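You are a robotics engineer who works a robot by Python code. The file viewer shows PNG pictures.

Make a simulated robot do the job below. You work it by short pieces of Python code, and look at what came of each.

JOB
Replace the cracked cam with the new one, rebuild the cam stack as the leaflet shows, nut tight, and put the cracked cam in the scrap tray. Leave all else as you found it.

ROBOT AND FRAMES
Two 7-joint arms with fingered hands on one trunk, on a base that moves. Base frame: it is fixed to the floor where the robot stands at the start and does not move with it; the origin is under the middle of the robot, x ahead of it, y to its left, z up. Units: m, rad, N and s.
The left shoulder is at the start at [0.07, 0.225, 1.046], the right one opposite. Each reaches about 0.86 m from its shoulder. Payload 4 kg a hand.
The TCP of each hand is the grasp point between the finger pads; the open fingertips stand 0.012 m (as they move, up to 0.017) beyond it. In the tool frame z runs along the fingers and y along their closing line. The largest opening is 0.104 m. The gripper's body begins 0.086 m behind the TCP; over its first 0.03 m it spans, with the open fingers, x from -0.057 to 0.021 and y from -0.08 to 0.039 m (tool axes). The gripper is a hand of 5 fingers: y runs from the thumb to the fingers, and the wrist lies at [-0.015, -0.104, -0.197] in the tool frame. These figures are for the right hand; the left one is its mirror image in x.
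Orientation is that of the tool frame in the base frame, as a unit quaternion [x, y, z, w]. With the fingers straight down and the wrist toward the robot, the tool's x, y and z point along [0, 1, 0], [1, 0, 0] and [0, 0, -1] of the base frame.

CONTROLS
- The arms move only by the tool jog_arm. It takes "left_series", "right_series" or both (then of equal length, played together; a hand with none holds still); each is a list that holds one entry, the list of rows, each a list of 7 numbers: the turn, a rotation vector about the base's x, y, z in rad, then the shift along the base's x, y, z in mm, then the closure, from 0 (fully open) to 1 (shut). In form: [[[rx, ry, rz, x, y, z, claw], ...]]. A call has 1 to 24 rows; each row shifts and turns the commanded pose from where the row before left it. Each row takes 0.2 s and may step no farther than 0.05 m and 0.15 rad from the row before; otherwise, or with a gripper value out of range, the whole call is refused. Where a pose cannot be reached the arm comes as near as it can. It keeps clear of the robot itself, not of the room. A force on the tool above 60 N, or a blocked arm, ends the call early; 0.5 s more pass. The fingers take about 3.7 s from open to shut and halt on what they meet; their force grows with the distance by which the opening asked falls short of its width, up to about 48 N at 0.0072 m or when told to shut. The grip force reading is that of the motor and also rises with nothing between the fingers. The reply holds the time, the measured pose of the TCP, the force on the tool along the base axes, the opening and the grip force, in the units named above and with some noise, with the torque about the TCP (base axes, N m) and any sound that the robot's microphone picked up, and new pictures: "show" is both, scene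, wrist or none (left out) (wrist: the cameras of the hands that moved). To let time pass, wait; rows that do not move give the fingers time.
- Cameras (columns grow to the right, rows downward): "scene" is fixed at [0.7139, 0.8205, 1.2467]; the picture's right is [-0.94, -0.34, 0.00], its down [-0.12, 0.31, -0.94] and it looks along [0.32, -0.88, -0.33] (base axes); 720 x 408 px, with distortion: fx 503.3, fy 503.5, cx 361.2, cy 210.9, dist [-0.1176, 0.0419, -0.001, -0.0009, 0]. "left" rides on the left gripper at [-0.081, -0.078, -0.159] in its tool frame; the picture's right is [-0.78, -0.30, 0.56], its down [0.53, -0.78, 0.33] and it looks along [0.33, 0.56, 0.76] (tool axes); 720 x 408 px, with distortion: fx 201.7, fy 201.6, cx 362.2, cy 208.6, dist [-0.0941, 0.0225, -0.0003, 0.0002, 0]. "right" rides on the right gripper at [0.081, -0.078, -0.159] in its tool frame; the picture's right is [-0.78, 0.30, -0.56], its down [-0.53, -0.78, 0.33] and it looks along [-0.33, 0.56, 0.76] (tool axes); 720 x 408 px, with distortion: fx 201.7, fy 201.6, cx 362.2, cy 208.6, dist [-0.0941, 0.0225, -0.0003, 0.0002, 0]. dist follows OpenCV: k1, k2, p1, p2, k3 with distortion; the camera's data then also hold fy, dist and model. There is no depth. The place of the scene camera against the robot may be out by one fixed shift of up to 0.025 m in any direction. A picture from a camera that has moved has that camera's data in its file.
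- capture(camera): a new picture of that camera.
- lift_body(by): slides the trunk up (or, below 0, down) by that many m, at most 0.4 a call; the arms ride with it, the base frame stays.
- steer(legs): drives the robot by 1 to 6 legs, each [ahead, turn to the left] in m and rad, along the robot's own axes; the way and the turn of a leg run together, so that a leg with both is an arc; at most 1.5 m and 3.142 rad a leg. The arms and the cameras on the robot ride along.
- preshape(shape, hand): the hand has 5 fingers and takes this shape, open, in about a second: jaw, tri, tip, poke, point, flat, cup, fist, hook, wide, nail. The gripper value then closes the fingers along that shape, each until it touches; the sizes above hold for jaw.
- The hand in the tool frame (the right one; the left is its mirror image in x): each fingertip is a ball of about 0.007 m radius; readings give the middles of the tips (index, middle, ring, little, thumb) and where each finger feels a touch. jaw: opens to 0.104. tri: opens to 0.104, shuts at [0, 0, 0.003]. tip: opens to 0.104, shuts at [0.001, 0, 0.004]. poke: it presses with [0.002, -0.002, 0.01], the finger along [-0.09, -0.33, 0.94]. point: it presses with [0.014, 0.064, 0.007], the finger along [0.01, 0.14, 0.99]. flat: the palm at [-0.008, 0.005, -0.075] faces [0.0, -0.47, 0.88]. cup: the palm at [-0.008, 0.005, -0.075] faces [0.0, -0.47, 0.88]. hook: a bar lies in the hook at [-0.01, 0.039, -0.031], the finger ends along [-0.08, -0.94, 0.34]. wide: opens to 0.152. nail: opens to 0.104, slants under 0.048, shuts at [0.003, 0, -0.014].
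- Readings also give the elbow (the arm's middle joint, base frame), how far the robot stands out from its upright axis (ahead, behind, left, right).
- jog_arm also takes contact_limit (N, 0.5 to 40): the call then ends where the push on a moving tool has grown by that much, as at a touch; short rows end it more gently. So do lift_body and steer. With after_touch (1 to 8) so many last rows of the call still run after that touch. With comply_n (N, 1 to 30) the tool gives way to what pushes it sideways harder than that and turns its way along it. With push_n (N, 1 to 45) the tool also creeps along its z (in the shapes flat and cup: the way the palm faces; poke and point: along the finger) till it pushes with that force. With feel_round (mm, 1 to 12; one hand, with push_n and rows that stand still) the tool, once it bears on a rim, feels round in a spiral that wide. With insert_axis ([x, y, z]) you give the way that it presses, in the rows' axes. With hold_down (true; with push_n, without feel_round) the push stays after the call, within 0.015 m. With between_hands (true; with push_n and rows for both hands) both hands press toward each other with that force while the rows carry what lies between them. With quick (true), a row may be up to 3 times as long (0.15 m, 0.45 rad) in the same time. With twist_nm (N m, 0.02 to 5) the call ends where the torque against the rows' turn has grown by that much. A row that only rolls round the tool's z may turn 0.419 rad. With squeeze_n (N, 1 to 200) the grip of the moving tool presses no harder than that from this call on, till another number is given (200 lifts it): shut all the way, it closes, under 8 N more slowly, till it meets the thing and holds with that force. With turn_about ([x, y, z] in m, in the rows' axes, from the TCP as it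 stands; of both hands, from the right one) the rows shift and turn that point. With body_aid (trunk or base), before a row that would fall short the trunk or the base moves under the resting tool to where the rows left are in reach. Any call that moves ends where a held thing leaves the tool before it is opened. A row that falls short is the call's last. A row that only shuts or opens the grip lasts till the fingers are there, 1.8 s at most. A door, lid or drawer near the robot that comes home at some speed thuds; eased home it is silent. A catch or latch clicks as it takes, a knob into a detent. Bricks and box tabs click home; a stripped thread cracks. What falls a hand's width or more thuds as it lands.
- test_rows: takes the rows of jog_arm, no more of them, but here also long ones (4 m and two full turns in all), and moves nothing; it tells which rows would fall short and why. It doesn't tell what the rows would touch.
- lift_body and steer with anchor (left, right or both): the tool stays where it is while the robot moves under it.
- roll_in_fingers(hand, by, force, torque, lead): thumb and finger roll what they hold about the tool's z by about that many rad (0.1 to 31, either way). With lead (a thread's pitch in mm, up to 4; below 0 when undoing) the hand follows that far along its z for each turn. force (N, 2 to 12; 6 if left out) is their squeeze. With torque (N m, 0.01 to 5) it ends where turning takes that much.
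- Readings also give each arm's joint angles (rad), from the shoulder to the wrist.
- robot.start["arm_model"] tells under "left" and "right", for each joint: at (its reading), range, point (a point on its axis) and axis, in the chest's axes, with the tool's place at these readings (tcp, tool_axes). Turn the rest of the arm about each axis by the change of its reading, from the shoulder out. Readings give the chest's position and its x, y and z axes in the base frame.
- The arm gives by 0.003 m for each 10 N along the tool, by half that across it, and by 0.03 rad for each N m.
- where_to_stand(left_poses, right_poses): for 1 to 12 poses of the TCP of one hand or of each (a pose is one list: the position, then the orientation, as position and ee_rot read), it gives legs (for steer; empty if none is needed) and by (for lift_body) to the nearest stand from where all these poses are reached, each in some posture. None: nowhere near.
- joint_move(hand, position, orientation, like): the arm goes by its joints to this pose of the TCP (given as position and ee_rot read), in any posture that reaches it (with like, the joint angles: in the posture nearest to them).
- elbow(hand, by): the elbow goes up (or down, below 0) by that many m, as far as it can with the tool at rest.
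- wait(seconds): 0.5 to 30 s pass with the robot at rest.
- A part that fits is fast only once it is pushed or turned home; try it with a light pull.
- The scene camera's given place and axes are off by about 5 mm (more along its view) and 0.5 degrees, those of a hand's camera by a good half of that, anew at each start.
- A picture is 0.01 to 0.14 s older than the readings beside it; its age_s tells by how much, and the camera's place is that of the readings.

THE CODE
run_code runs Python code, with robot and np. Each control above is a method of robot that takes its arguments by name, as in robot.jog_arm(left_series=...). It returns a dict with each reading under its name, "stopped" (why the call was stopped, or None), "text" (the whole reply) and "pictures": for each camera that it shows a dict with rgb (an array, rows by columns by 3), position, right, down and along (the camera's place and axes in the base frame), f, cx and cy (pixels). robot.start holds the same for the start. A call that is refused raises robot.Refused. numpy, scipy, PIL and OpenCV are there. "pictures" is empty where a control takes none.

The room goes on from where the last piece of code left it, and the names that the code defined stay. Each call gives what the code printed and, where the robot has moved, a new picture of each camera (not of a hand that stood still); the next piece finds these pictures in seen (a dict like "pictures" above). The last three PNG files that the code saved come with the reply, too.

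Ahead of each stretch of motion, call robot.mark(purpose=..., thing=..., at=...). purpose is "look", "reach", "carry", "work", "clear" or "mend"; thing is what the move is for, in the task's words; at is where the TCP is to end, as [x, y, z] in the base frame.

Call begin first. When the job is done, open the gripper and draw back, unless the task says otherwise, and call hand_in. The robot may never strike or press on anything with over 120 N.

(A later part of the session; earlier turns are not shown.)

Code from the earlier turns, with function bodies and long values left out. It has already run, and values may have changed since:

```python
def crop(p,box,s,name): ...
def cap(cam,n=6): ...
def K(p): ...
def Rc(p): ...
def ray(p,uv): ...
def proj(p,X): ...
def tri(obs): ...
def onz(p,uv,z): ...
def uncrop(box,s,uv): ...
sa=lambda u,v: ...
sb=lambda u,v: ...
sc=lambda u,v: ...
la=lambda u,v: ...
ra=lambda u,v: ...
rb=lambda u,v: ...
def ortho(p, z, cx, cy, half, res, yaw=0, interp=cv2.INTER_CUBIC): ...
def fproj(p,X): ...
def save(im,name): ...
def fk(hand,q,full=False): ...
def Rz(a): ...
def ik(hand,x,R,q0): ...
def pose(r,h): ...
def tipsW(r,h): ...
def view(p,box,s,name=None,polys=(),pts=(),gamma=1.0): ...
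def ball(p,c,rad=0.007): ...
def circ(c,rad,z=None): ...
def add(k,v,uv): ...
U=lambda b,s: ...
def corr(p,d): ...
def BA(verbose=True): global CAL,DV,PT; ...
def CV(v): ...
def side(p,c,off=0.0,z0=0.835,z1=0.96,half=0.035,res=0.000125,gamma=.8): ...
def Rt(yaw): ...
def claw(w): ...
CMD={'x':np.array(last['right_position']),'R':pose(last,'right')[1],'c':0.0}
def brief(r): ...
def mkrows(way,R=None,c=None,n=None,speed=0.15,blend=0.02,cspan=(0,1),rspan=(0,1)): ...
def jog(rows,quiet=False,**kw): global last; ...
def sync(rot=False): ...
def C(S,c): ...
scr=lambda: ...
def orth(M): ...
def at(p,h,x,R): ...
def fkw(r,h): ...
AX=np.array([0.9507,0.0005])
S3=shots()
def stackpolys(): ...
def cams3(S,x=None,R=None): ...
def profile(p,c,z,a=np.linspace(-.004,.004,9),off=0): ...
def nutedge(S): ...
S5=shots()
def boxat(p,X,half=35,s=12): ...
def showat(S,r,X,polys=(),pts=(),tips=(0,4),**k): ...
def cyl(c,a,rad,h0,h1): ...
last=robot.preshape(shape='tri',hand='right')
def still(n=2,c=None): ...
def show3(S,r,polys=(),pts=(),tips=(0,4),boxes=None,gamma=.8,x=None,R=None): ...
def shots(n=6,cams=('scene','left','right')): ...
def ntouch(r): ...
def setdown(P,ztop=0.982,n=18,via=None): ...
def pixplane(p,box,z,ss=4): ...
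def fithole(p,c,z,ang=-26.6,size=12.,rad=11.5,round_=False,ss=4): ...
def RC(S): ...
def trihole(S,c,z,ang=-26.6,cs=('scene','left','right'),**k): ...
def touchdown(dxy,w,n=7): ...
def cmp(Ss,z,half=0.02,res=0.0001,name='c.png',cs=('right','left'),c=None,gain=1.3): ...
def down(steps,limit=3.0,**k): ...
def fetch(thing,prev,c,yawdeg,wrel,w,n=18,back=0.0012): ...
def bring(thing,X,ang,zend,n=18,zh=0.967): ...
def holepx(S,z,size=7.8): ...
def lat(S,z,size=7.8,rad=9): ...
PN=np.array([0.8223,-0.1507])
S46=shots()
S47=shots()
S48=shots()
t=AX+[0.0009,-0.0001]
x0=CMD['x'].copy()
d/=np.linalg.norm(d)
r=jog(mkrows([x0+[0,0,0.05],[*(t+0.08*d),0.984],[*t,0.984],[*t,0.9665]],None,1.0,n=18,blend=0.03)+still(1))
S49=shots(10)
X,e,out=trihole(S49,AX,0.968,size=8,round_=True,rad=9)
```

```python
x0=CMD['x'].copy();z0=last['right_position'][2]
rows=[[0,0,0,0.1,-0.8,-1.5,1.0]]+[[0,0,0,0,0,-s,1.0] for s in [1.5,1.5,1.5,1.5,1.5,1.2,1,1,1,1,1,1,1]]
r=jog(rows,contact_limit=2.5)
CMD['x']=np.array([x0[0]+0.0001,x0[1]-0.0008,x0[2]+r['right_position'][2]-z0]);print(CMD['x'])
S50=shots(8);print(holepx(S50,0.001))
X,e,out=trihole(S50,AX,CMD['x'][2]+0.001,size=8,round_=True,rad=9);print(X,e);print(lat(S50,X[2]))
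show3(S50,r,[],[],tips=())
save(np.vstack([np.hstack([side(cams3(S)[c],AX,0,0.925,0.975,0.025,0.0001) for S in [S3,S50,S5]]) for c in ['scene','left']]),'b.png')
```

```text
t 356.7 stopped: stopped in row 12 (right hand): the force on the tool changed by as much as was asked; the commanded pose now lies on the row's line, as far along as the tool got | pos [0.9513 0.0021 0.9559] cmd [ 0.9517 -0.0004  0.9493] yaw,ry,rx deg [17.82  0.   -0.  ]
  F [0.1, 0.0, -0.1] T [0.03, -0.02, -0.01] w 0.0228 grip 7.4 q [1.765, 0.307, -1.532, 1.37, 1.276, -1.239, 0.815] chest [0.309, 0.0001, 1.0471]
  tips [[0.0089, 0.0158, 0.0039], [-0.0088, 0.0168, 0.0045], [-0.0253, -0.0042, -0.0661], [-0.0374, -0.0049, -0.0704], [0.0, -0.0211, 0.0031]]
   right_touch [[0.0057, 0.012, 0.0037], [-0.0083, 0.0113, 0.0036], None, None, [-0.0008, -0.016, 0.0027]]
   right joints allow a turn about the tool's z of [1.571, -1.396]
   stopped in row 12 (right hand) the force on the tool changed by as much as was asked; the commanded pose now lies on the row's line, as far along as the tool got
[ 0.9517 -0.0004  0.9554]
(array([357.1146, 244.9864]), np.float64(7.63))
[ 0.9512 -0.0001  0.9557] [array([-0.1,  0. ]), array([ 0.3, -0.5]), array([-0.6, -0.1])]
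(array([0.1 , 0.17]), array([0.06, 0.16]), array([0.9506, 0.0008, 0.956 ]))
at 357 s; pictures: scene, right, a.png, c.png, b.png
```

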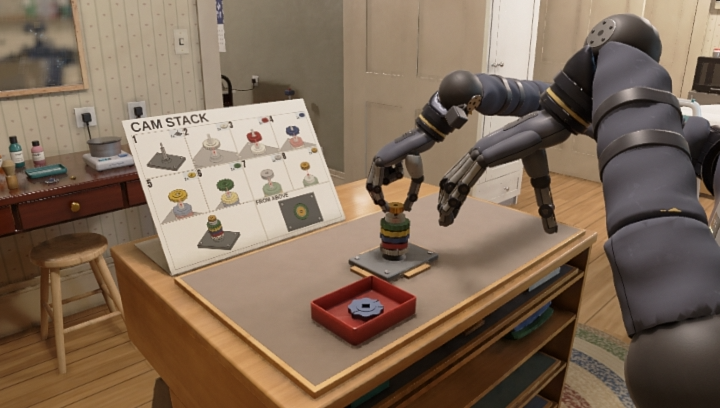

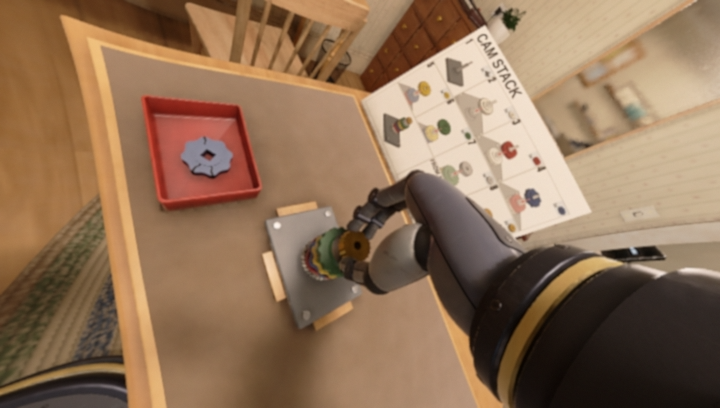

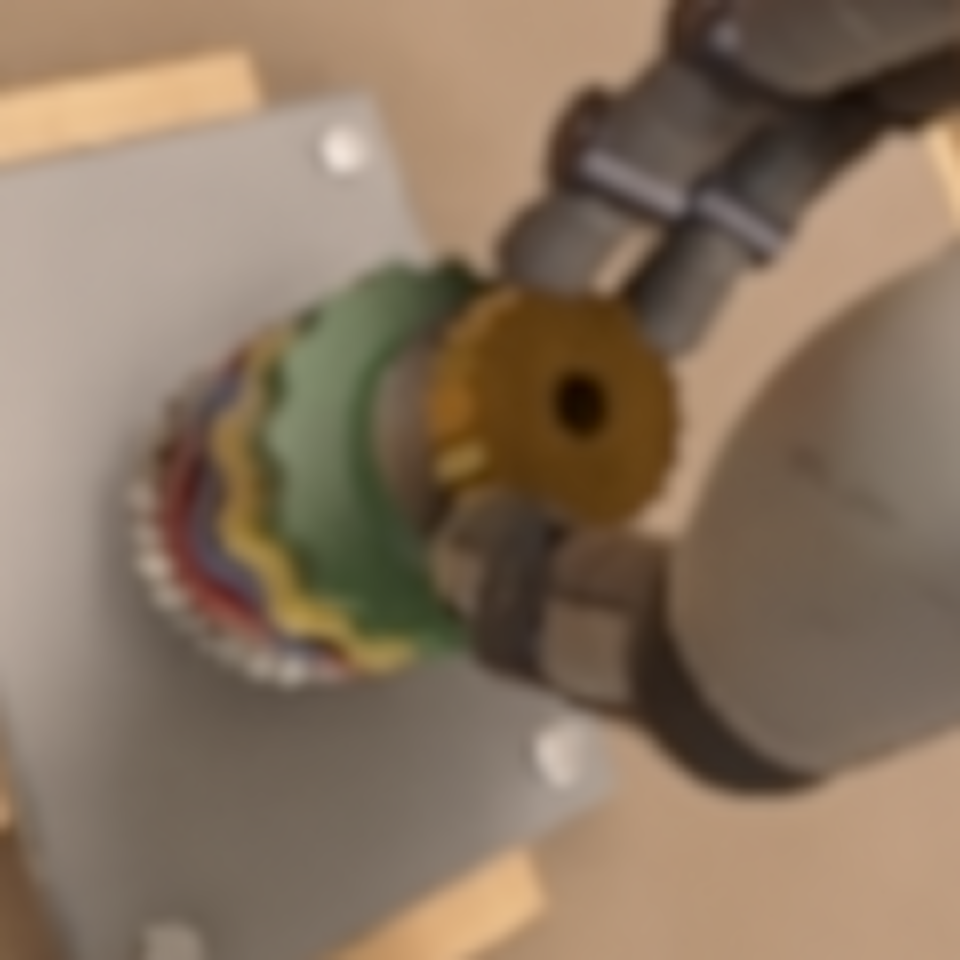

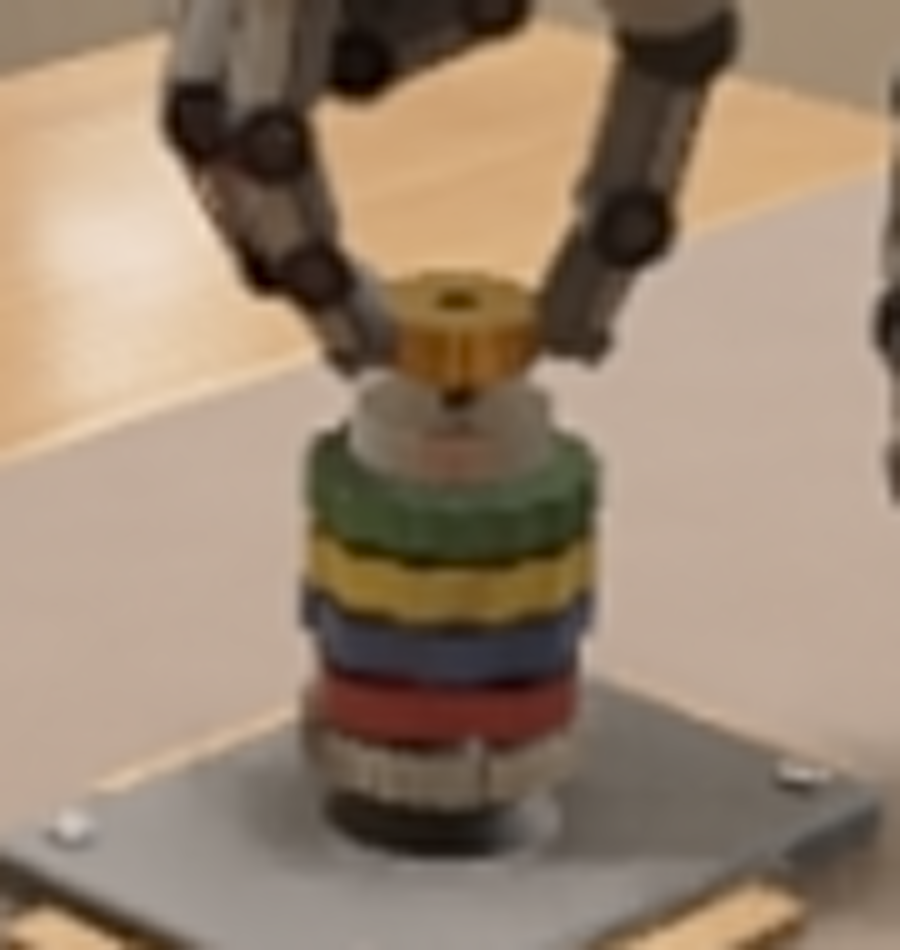

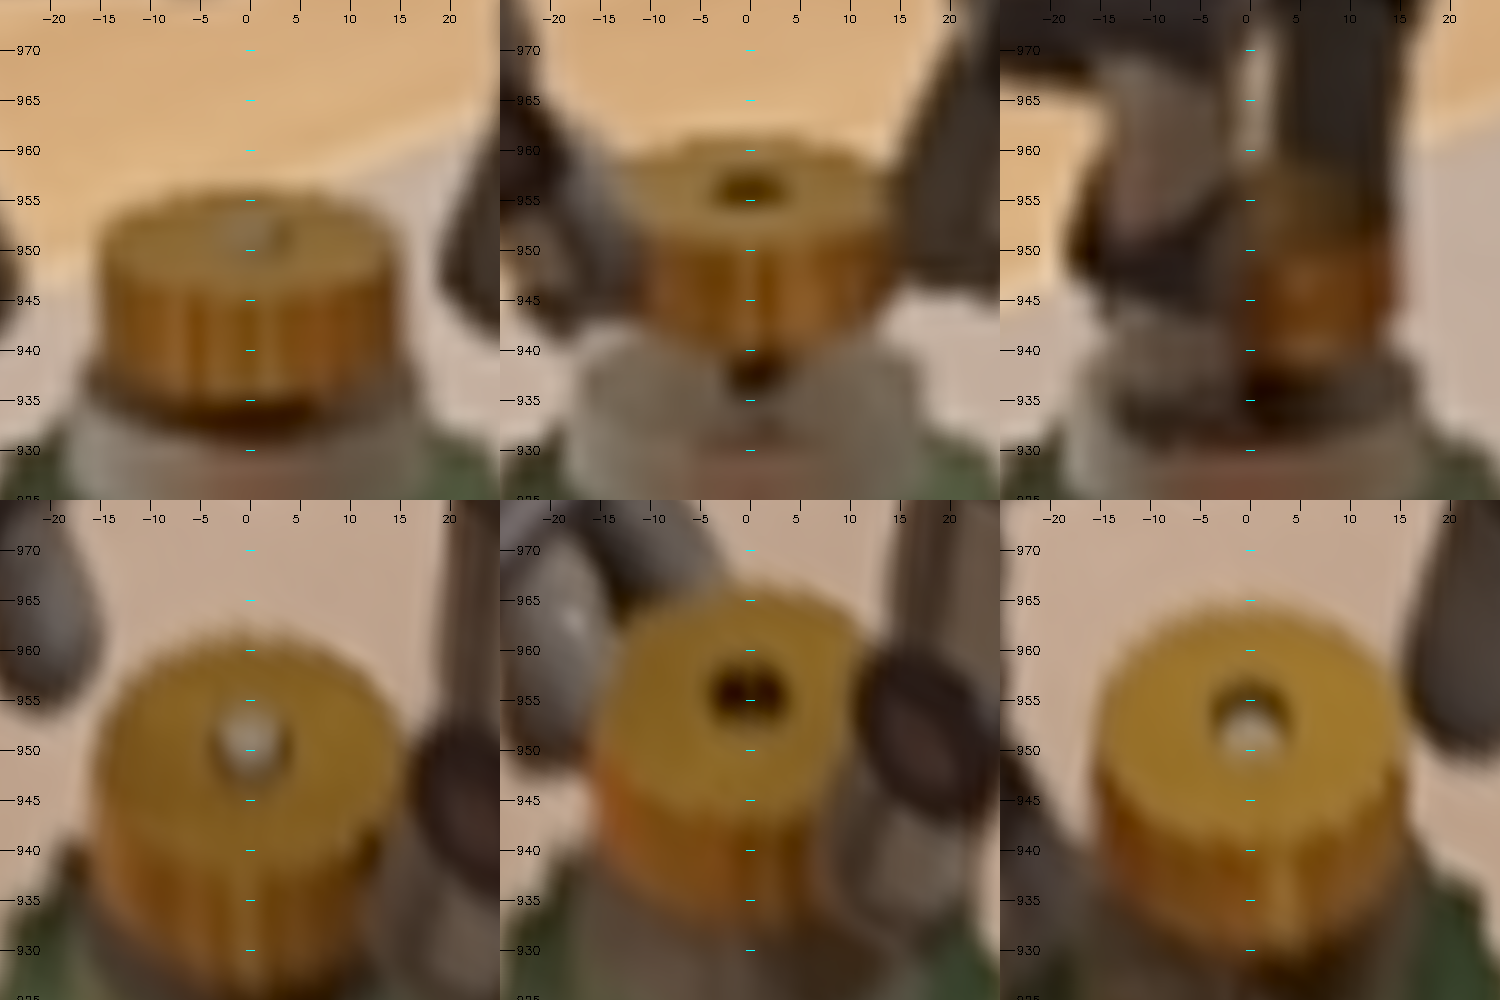

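```python
def yawnow(): return np.arctan2(CMD['R'][1,1],CMD['R'][0,1])
print(robot.test_rows(right_series=[[[0,0,np.radians(-73),0,0,0,1.0],[0,0,np.radians(140),0,0,0,1.0]]])['text'])
robot.mark(purpose="work",thing="nut",at=[*AX,0.950])
off=CMD['R']@np.array([-0.0003,-0.0012,0]);CEN=CMD['x']+off
rows=[[0,0,0,0,0,-0.6,1.0]];a=0
for s in [0.06,0.10,0.13,0.14,0.14,0.14,0.14,0.14,0.13,0.10,0.05]:
    d=(-Rz(a-s)@off+Rz(a)@off)*1000;a-=s;rows.append([0,0,-s,d[0],d[1],-0.04,1.0])
r=jog(rows+still(2),twist_nm=0.15)
S51=shots(8)
print(lat(S51,0.9555),lat(S50,0.9555))
show3(S51,r,[],[],tips=())
```

```text
every row is in reach
right fingertips at the last pose, as now bent (base frame): [[0.943, 0.017, 0.952], [0.961, 0.017, 0.952], [0.975, -0.006, 1.022], [0.987, -0.008, 1.026], [0.949, -0.02, 0.953]]
t 359.5 stopped: None | pos [ 0.9508 -0.0002  0.9552] cmd [ 0.9516 -0.0019  0.9544] yaw,ry,rx deg [-54.98  -0.07   0.14]
  F [1.7, 1.9, 2.2] T [-0.01, 0.0, 0.02] w 0.0225 grip 6.7 q [1.813, -0.094, -1.639, 0.913, 1.197, -1.864, 1.847] chest [0.3092, 0.0005, 1.0473]
  tips [[0.0081, 0.0166, 0.0043], [-0.0088, 0.0168, 0.0045], [-0.0253, -0.0042, -0.0661], [-0.0374, -0.0049, -0.0704], [0.002, -0.0212, 0.0027]]
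   right_mean force [2.02, 2.46, 2.52]
   right_touch [[0.0059, 0.0118, 0.0042], [-0.0081, 0.0117, 0.0035], None, None, [0.0005, -0.015, 0.0025]]
   right joints allow a turn about the tool's z of [0.349, -2.793]
(array([-1.7 , -0.78]), array([-1.81,  0.13]), array([0.9484, 0.001 , 0.9585])) (array([0.1 , 0.17]), array([0.06, 0.16]), array([0.9506, 0.0008, 0.956 ]))
at 360 s; pictures: scene, right, a.png, b.png, c.png
```

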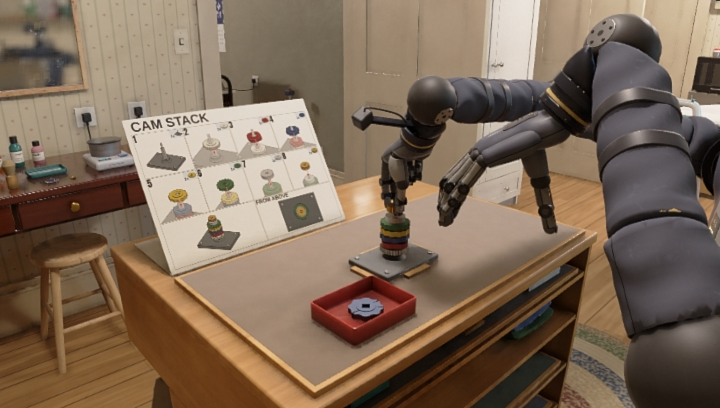

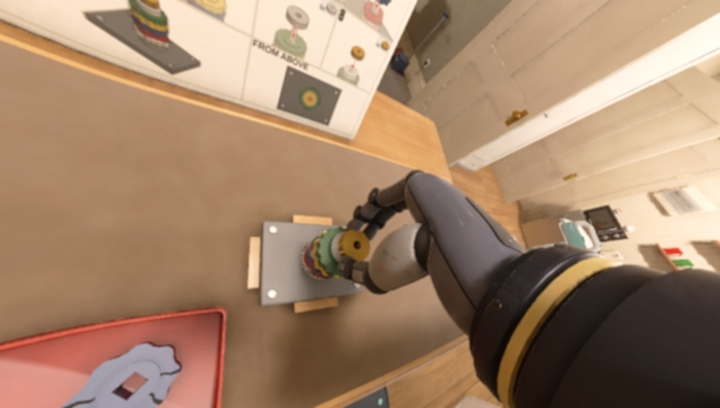

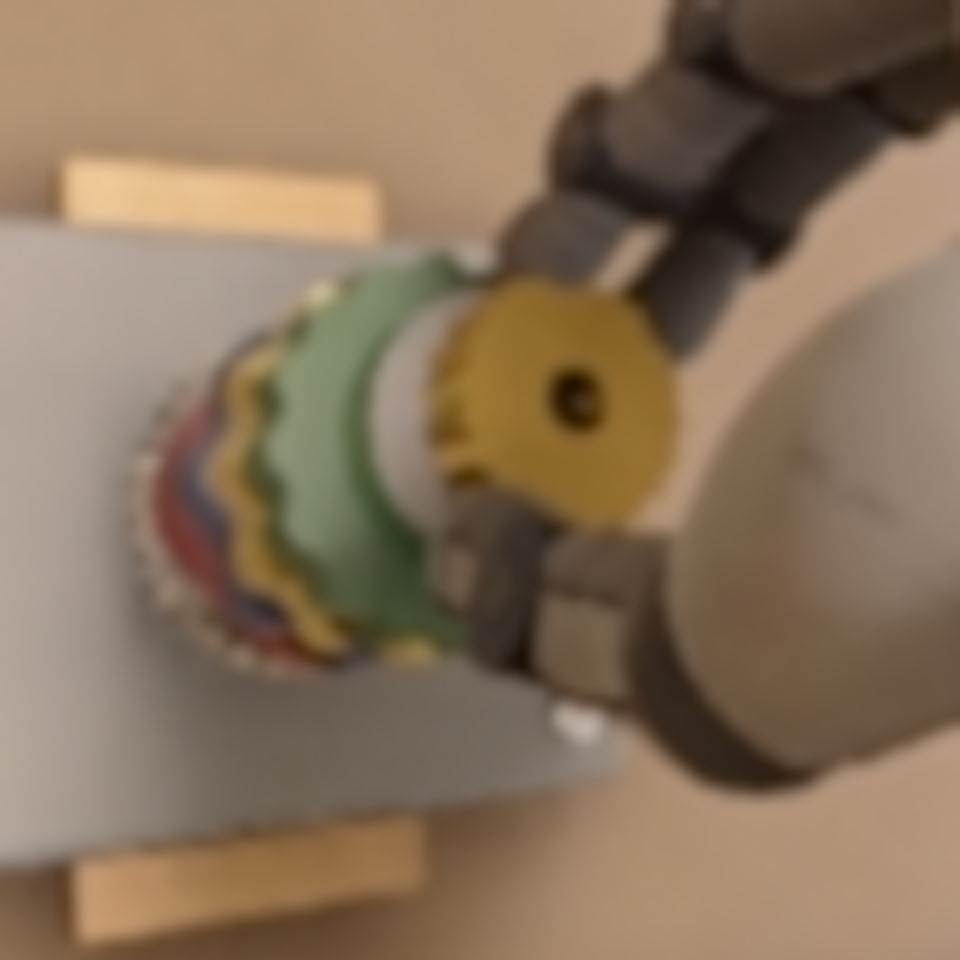

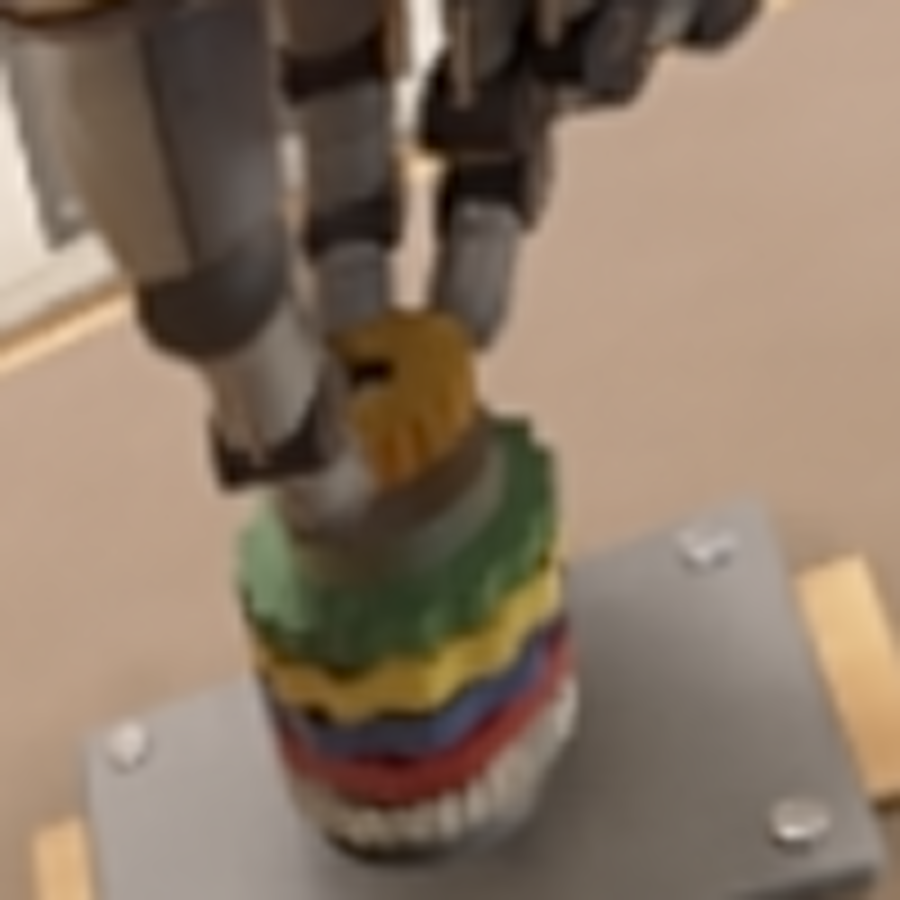

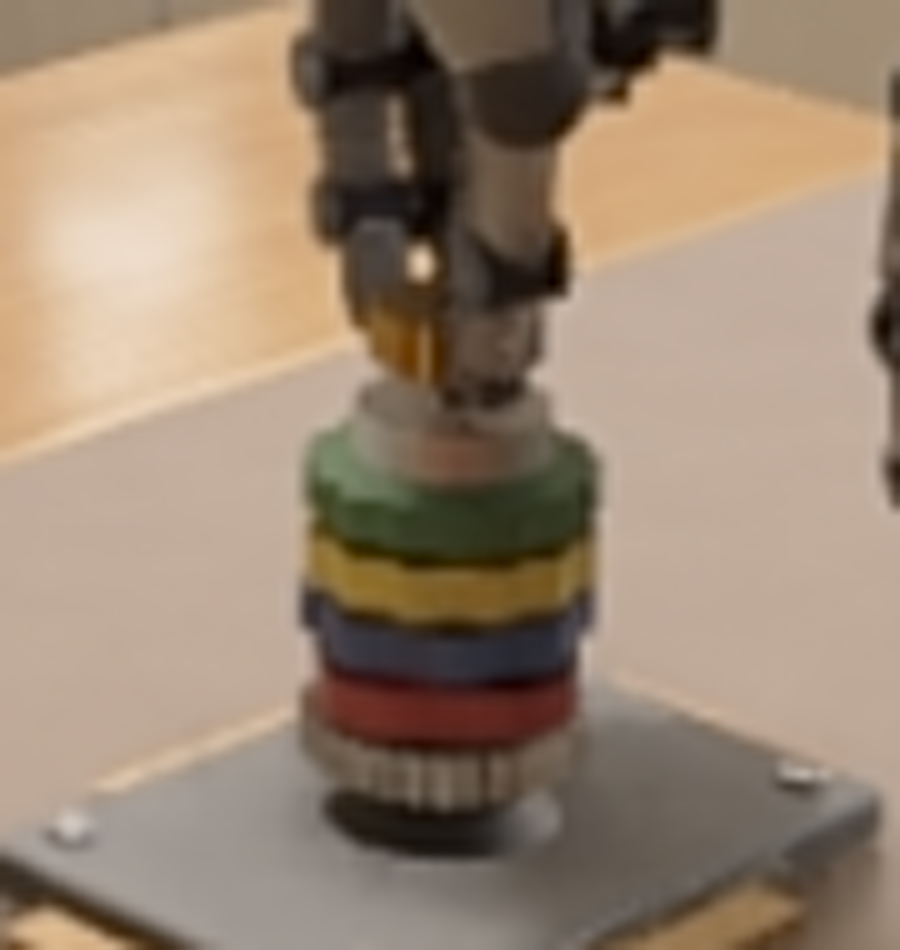

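```python
TURNED=1.27
def rolls(total,c,mx=0.36):
    n=int(np.ceil(abs(total)/mx))+1;w=np.ones(n);w[0]=w[-1]=.5;w*=total/w.sum()
    return [[0,0,float(a),0,0,0,c] for a in w]
def short(r,tag): print(tag,'t',r['clock'],r['stopped'],'pos',r['right_position'],'yaw',round(np.degrees(np.arctan2(pose(r,'right')[1][1,1],pose(r,'right')[1][0,1])),1),'F',r.get('right_mean force',r['right_force']),'T',r['right_ft_torque'],'w',r['right_width'],'g',r['right_grip_force'],'n',ntouch(r),r.get('heard',''))
def stroke(cxy,dz,sq=8,hi=80,lo=-52,twist=0.12,look=True,mx=0.36):
    global TURNED,SO
    co=claw(0.037);d=(np.array([*cxy,CMD['x'][2]+dz])-CMD['x'])*1000
    r=jog([[0,0,0,0,0,0,co],[0,0,0.05,*d,co]]+rolls(np.radians(hi)-yawnow()-0.05,co,0.41),quiet=True);short(r,'back ')
    if r['stopped']: return r
    if look: SO=shots(4,('left',));print('   nut over seat mm',round((nutedge(SO)-0.9606)*1000,2),'turned',round(TURNED/6.283,2))
    r=jog([[0,0,0,0,0,0,1.0]]+still(2,1.0),quiet=True,squeeze_n=sq);short(r,'grip ')
    if r['stopped'] or ntouch(r)<3: return r
    y0=yawnow();xc=CMD['x'].copy()
    r=jog(rolls(np.radians(lo)-y0,1.0,mx),quiet=True,twist_nm=twist);short(r,'turn ')
    if r['stopped']:
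        R=pose(r,'right')[1];CMD['R']=Rt(np.arctan2(R[1,1],R[0,1]));CMD['x']=xc
    TURNED+=y0-yawnow()
    return r
CC=np.array([0.9516,-0.0006])
r=stroke(CC,-0.0002)
S52=shots()
show3(S52,r,[],[],tips=())
```

```text
back  t 363.5 None pos [0.9504, 0.0014, 0.9544] yaw 80.1 F [-0.2, -0.2, 0.3] T [-0.02, 0.0, 0.02] w 0.0361 g 0.2 n 0 
   nut over seat mm 4.3 turned 0.2
grip  t 365.3 None pos [0.9515, 0.0, 0.9558] yaw 79.9 F [-0.6, 0.07, 0.05] T [0.01, 0.04, -0.03] w 0.0217 g 7.8 n 3 
turn  t 367.8 None pos [0.951, -0.0002, 0.9557] yaw -51.9 F [1.5, 1.4, 0.0] T [-0.05, 0.0, 0.03] w 0.0209 g 8.5 n 3
at 368 s; pictures: scene, a.png, b.png, c.png
```

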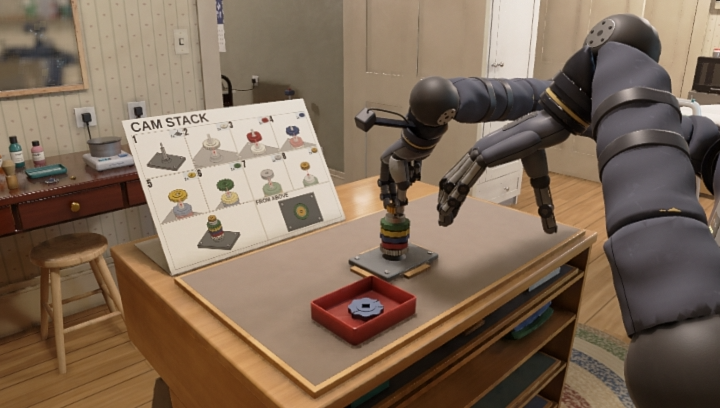

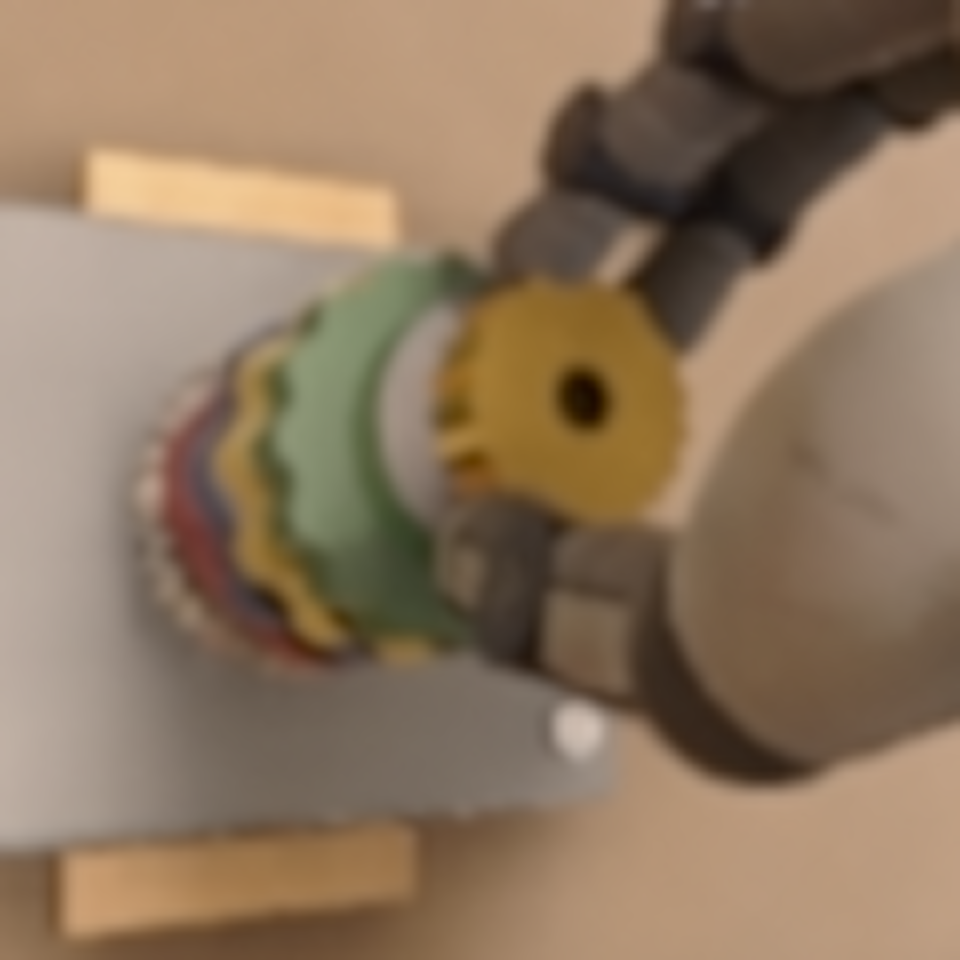

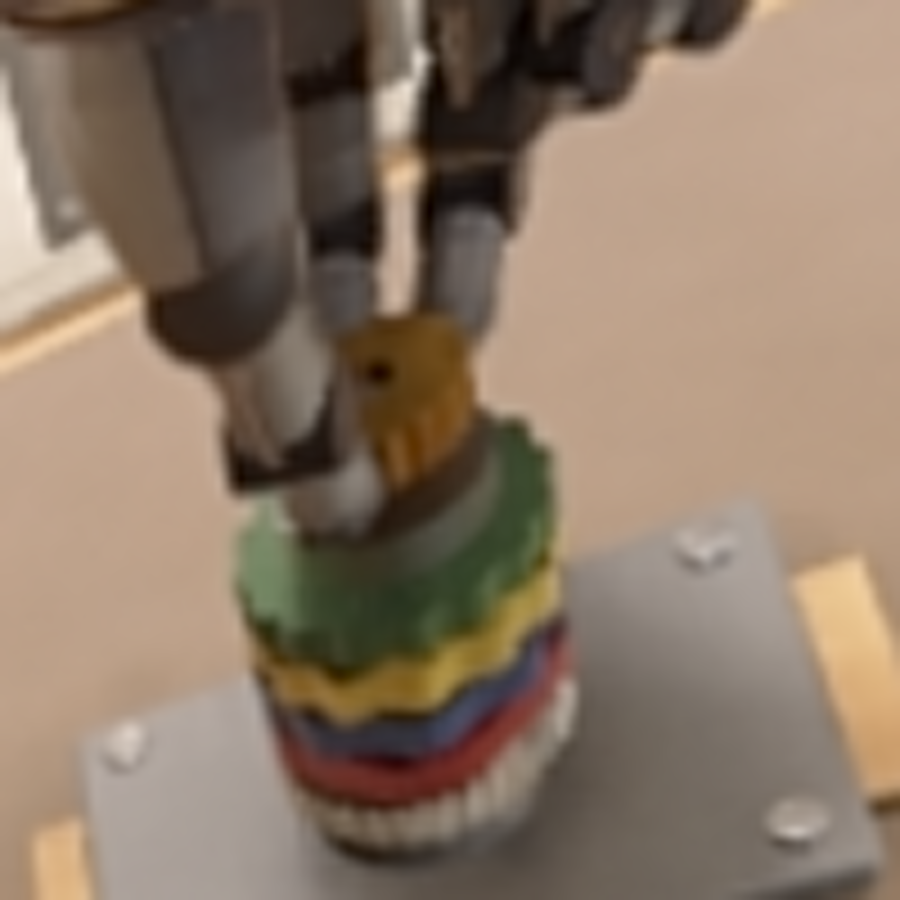

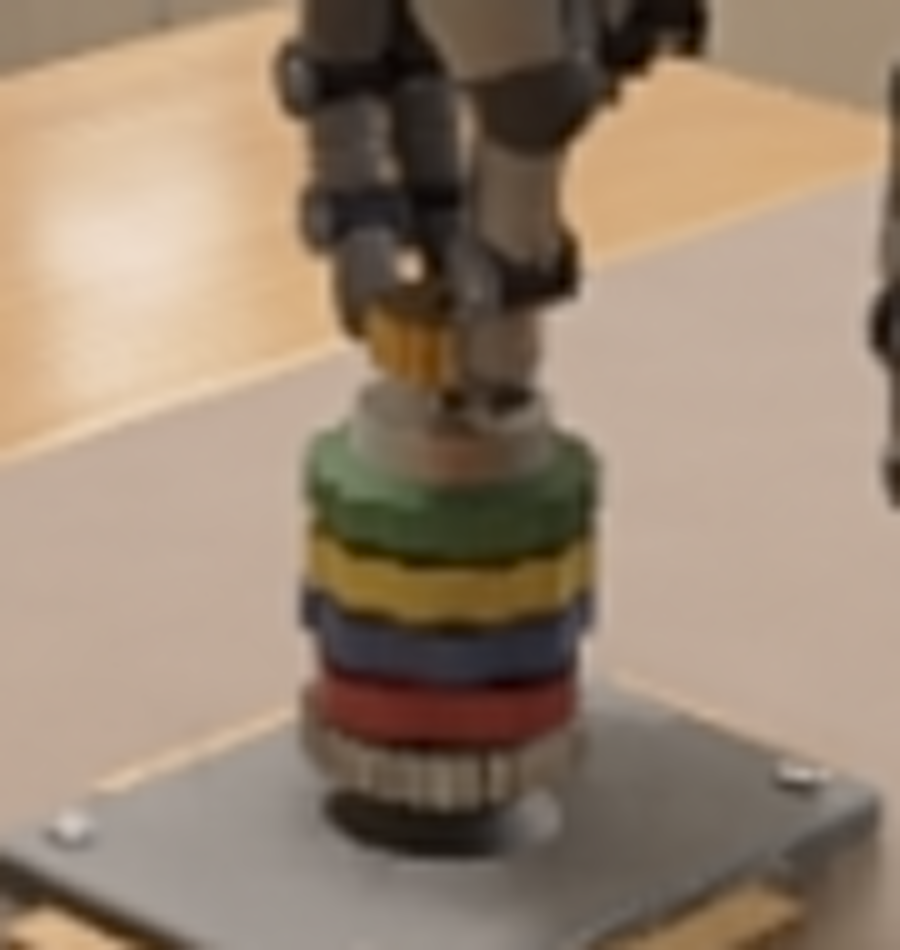

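```python
CC=np.array([0.9517,-0.0003])
for i in range(3):
    r=stroke(CC,-0.00037)
    if r['stopped'] or ntouch(r)<3: break
print(CMD['x'])
```

```text
back  t 371.4 None pos [0.9506, 0.0014, 0.9551] yaw 79.7 F [-0.1, -0.4, -0.7] T [-0.03, -0.04, 0.01] w 0.0368 g 0.0 n 0 
   nut over seat mm 4.0 turned 0.57
grip  t 373.4 None pos [0.9507, 0.0013, 0.9547] yaw 79.7 F [-0.21, -0.29, 0.03] T [-0.05, 0.0, 0.01] w 0.0234 g 7.7 n 3 
turn  t 375.4 None pos [0.9509, -0.0004, 0.9552] yaw -52.4 F [-1.1, -1.3, -0.2] T [0.01, 0.01, 0.03] w 0.022 g 7.2 n 3 
back  t 378.7 None pos [0.9499, 0.001, 0.9536] yaw 80.0 F [-0.7, 1.0, -0.9] T [0.05, -0.03, -0.02] w 0.0373 g 0.0 n 0 
   nut over seat mm 3.3 turned 0.94
grip  t 380.4 None pos [0.9498, 0.0014, 0.9532] yaw 79.9 F [-0.31, 0.38, 0.28] T [0.02, 0.02, 0.0] w 0.0234 g 8.3 n 3 
turn  t 382.5 None pos [0.9507, -0.0002, 0.9544] yaw -52.3 F [-2.2, -0.7, 0.1] T [-0.01, -0.02, 0.02] w 0.0227 g 8.1 n 3 
back  t 385.7 None pos [0.9513, 0.0019, 0.9546] yaw 80.1 F [-0.3, 0.0, 0.1] T [-0.01, -0.05, 0.03] w 0.0362 g 0.0 n 0 
   nut over seat mm 3.4 turned 1.3
grip  t 387.6 None pos [0.9517, 0.0016, 0.9543] yaw 79.7 F [0.41, -0.13, 0.07] T [-0.03, 0.01, -0.04] w 0.0242 g 5.6 n 3 
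turn  t 389.9 None pos [0.95, -0.0003, 0.9534] yaw -52.2 F [-4.1, -3.9, -0.2] T [0.01, 0.04, 0.02] w 0.0235 g 8.4 n 3 
[ 0.9517 -0.0003  0.953 ]
at 390 s; pictures: scene
```

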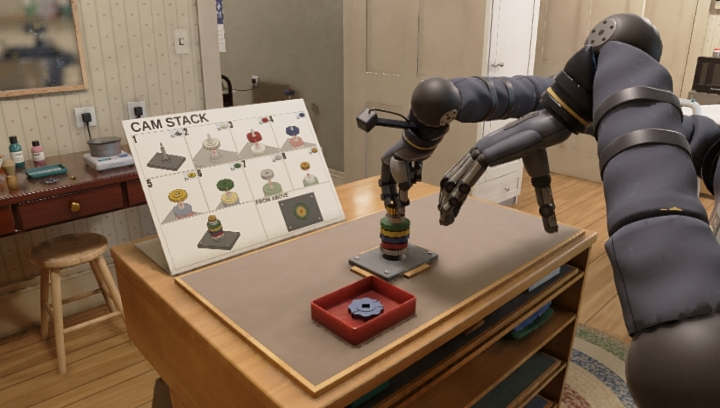

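```python
CC=np.array([0.9514,-0.0007])
for i in range(6):
    r=stroke(CC,-0.00037)
    if r['stopped'] or ntouch(r)<3: break
    F=np.array(r['right_force'][:2])
    if np.linalg.norm(F)>8: break
    CC=CC+np.clip(F*0.00006,-0.0003,0.0003)
print(CMD['x'],TURNED/6.283)
S53=shots();show3(S53,r,[],scr(),tips=())
```

```text
back  t 393.9 None pos [0.9484, 0.0, 0.9548] yaw 80.1 F [0.7, 0.3, 0.2] T [0.01, 0.01, 0.02] w 0.0367 g 0.0 n 0 
   nut over seat mm 2.8 turned 1.67
grip  t 395.8 None pos [0.9498, -0.0002, 0.9528] yaw 79.8 F [0.25, -0.19, -0.09] T [-0.01, -0.01, 0.05] w 0.0221 g 7.6 n 3 
turn  t 397.9 None pos [0.9496, -0.0004, 0.9527] yaw -52.1 F [-4.2, -0.5, -0.4] T [0.02, 0.01, 0.02] w 0.0216 g 7.5 n 3 
back  t 401.1 None pos [0.9502, 0.0005, 0.9535] yaw 79.7 F [0.9, 0.6, 0.0] T [-0.02, 0.01, 0.0] w 0.0355 g 0.2 n 0 
   nut over seat mm 2.4 turned 2.04
grip  t 403.0 None pos [0.9515, 0.0012, 0.9533] yaw 79.8 F [0.18, -0.24, 0.22] T [0.0, 0.02, 0.01] w 0.0226 g 6.9 n 3 
turn  t 405.1 None pos [0.9514, 0.001, 0.953] yaw -52.3 F [-1.5, 0.1, 0.5] T [0.02, 0.03, 0.02] w 0.024 g 6.6 n 3 
back  t 408.2 None pos [0.9495, 0.0007, 0.9532] yaw 80.0 F [0.0, -0.3, 0.6] T [0.0, 0.0, 0.0] w 0.0368 g 0.1 n 0 
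   nut over seat mm 2.2 turned 2.4
grip  t 409.9 None pos [0.9495, 0.0002, 0.953] yaw 79.9 F [-0.4, 0.47, -0.04] T [0.01, -0.02, 0.01] w 0.0229 g 5.9 n 3 
turn  t 411.9 None pos [0.9496, 0.0001, 0.9521] yaw -52.4 F [2.6, 0.0, 0.6] T [-0.03, 0.01, 0.02] w 0.0196 g 5.8 n 3 
back  t 415.0 None pos [0.95, 0.0008, 0.9525] yaw 79.7 F [-0.8, 0.0, -0.3] T [0.0, -0.01, 0.02] w 0.0355 g 0.0 n 0 
   nut over seat mm 1.7 turned 2.77
grip  t 416.8 None pos [0.9501, 0.0003, 0.9521] yaw 79.8 F [-0.67, 0.22, 0.01] T [0.03, 0.01, -0.01] w 0.0214 g 7.6 n 3 
turn  t 418.7 None pos [0.9524, 0.0013, 0.9524] yaw -52.6 F [1.5, 0.9, 0.1] T [0.0, 0.0, 0.0] w 0.0211 g 8.0 n 3 
back  t 421.8 None pos [0.9486, 0.001, 0.9518] yaw 79.9 F [0.0, 0.7, -0.9] T [0.01, -0.03, 0.01] w 0.0353 g 0.0 n 0 
   nut over seat mm 1.4 turned 3.14
grip  t 423.5 None pos [0.95, 0.0005, 0.9523] yaw 79.8 F [-0.71, 0.27, 0.06] T [-0.02, 0.0, 0.01] w 0.0217 g 5.4 n 3 
turn  t 425.6 None pos [0.9506, -0.0002, 0.9504] yaw -52.4 F [1.8, 0.8, -0.4] T [-0.06, -0.03, -0.01] w 0.0223 g 6.4 n 3 
back  t 428.7 None pos [0.9505, 0.002, 0.9518] yaw 79.9 F [0.2, -0.6, -0.1] T [0.01, -0.03, -0.01] w 0.0379 g 0.1 n 0 
   nut over seat mm 0.9 turned 3.5
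grip  t 430.6 None pos [0.9507, -0.0002, 0.9506] yaw 79.7 F [-0.52, -0.27, 0.03] T [0.02, -0.01, 0.01] w 0.0252 g 8.1 n 3 
turn  t 432.7 None pos [0.9508, -0.0002, 0.9509] yaw -52.6 F [-1.2, 0.3, -0.5] T [0.0, 0.0, 0.03] w 0.0231 g 7.8 n 3 
[ 0.9514 -0.0006  0.9508] 3.868907548356702
at 433 s; pictures: scene, a.png, b.png, c.png
```

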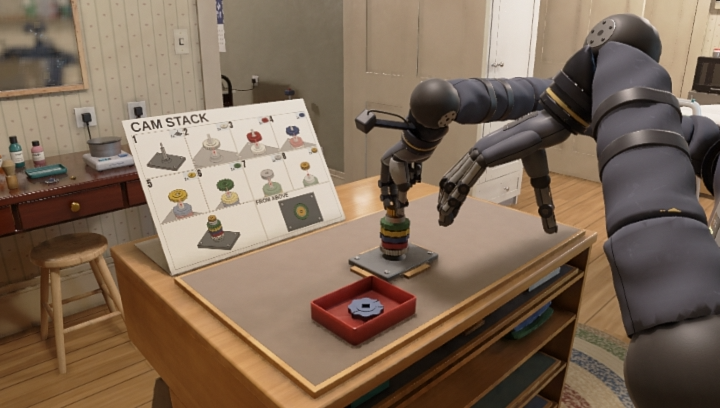

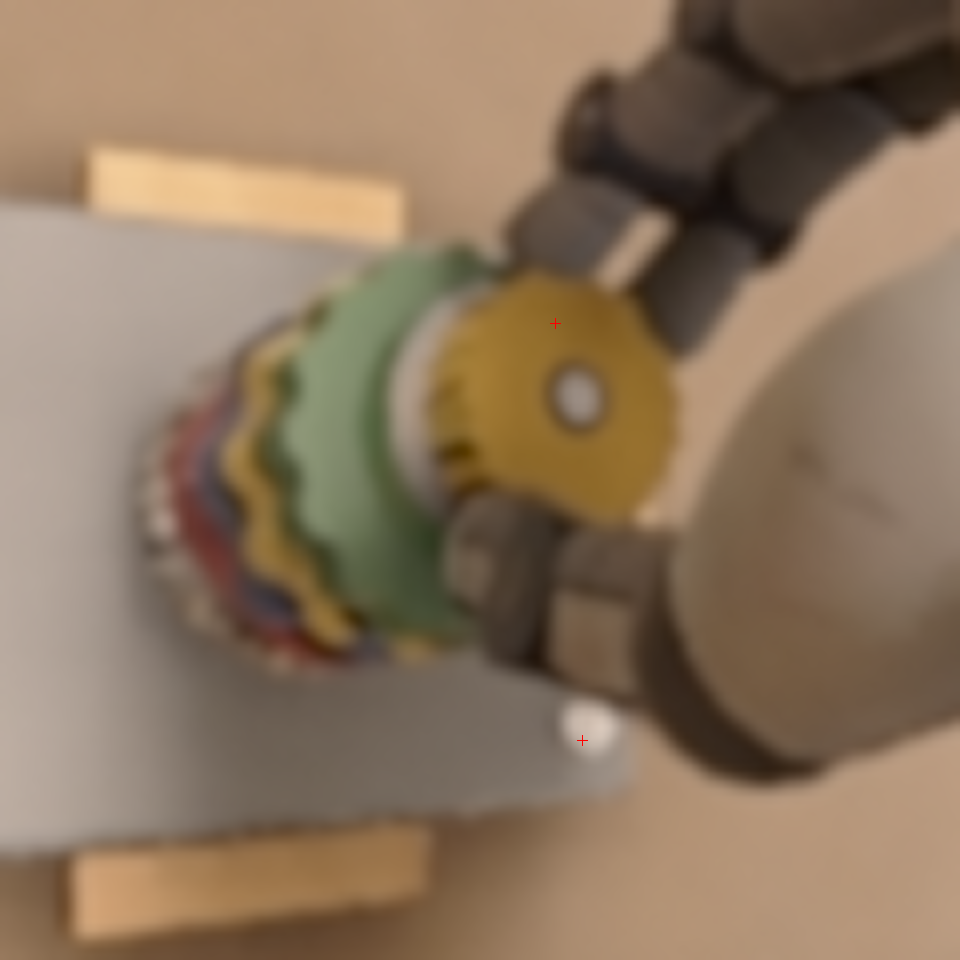

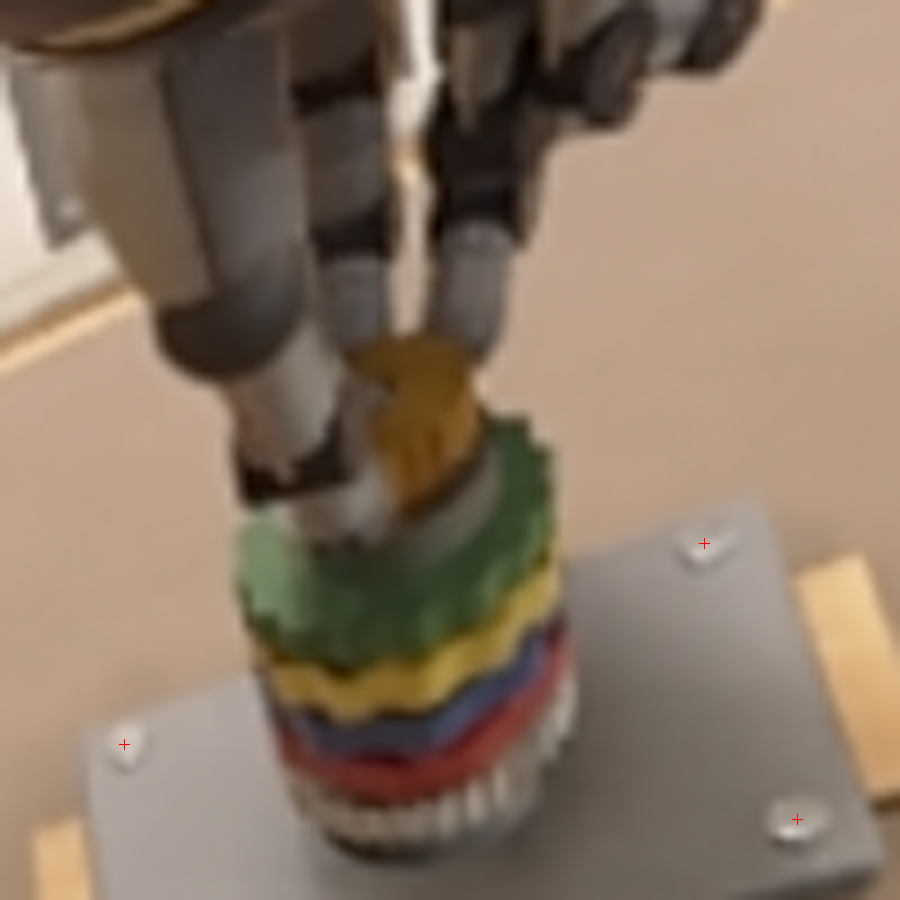

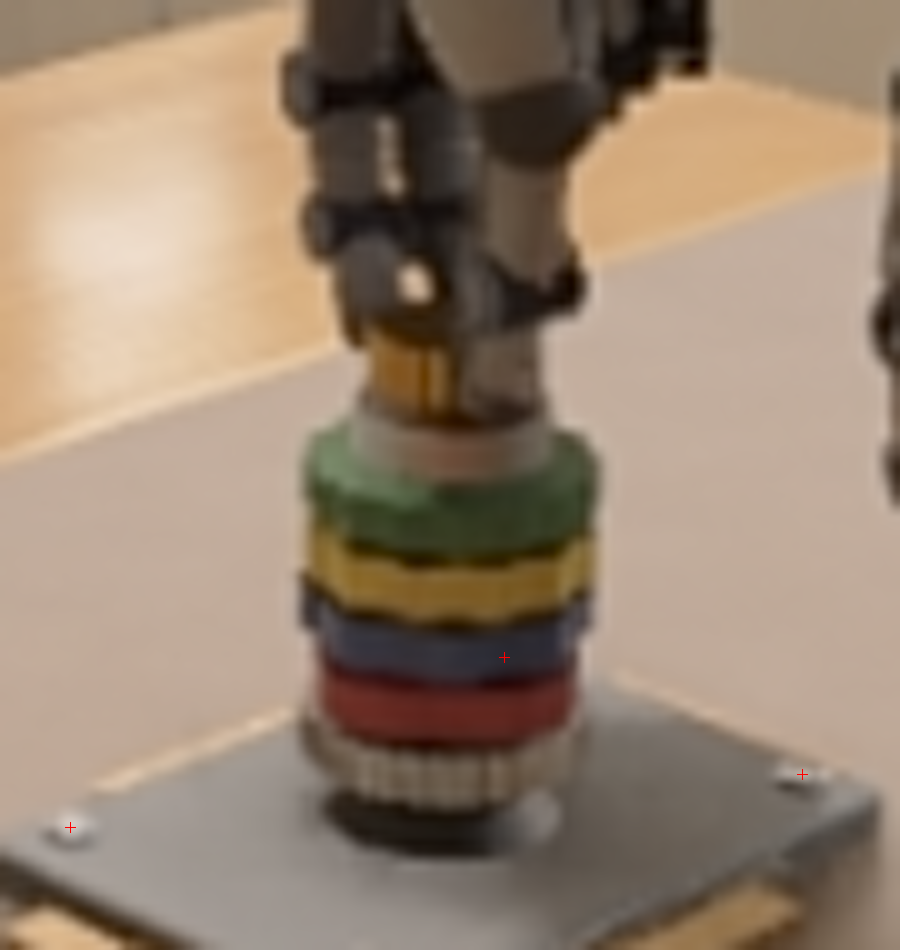

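```python
r=stroke(CC,-0.00037,sq=10,mx=0.3,twist=0.12)
if not r['stopped'] and ntouch(r)==3:
    r=stroke(CC,-0.00037,sq=16,mx=0.12,twist=0.15)
print(CMD['x'],TURNED/6.283);brief(r)
S54=shots();show3(S54,r,[],scr(),tips=())
```

```text
back  t 435.9 None pos [0.9499, 0.0014, 0.951] yaw 79.7 F [0.7, -0.2, 0.7] T [-0.05, -0.04, 0.01] w 0.0364 g 0.1 n 0 
   nut over seat mm 0.4 turned 3.87
grip  t 437.6 None pos [0.9509, -0.0006, 0.9505] yaw 79.4 F [0.59, -0.47, 0.04] T [-0.02, 0.0, -0.03] w 0.0233 g 10.6 n 3 
turn  t 439.8 None pos [0.9506, -0.0, 0.9493] yaw -51.9 F [-3.4, -1.3, 0.7] T [-0.05, 0.04, 0.12] w 0.0227 g 10.2 n 3 
back  t 442.9 None pos [0.9503, 0.0014, 0.95] yaw 79.7 F [0.5, 0.8, 0.7] T [0.0, -0.03, 0.02] w 0.0362 g 0.1 n 0 
   nut over seat mm 0.3 turned 4.24
grip  t 444.8 None pos [0.9514, -0.0001, 0.9507] yaw 79.3 F [-0.38, -0.38, 0.3] T [0.0, -0.01, -0.01] w 0.0219 g 10.9 n 3 
turn  t 446.8 stopped in row 6 (right hand): the torque grew by the amount asked; the commanded pose is now the measured one pos [0.9485, 0.0027, 0.9507] yaw 51.9 F [-0.8, 1.5, 0.3] T [0.0, 0.0, 0.14] w 0.0209 g 16.0 n 3 
[ 0.9513 -0.0006  0.9501] 4.313550878840435
t 446.8 stopped: stopped in row 6 (right hand): the torque grew by the amount asked; the commanded pose is now the measured one | pos [0.9485 0.0027 0.9507] cmd [ 0.9513 -0.0006  0.9501] yaw,ry,rx deg [51.93  0.1   0.4 ]
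  F [-0.8, 1.5, 0.3] T [0.0, 0.0, 0.14] w 0.0209 grip 16.0 q [1.681, 0.344, -1.435, 1.241, 1.618, -1.117, 0.003] chest [0.3089, -0.0003, 1.0482]
  tips [[0.0087, 0.0145, 0.0037], [-0.0102, 0.0178, 0.0039], [-0.0252, -0.0035, -0.0666], [-0.0373, -0.0061, -0.0703], [-0.0007, -0.0194, 0.003]]
   right_touch [[0.0057, 0.0108, 0.003], [-0.008, 0.0134, 0.004], None, None, [-0.0009, -0.0144, 0.0024]]
   right joints allow a turn about the tool's z of [2.269, -0.873]
   stopped in row 6 (right hand) the torque grew by the amount asked; the commanded pose is now the measured one
at 447 s; pictures: scene, right, a.png, b.png, c.png
```

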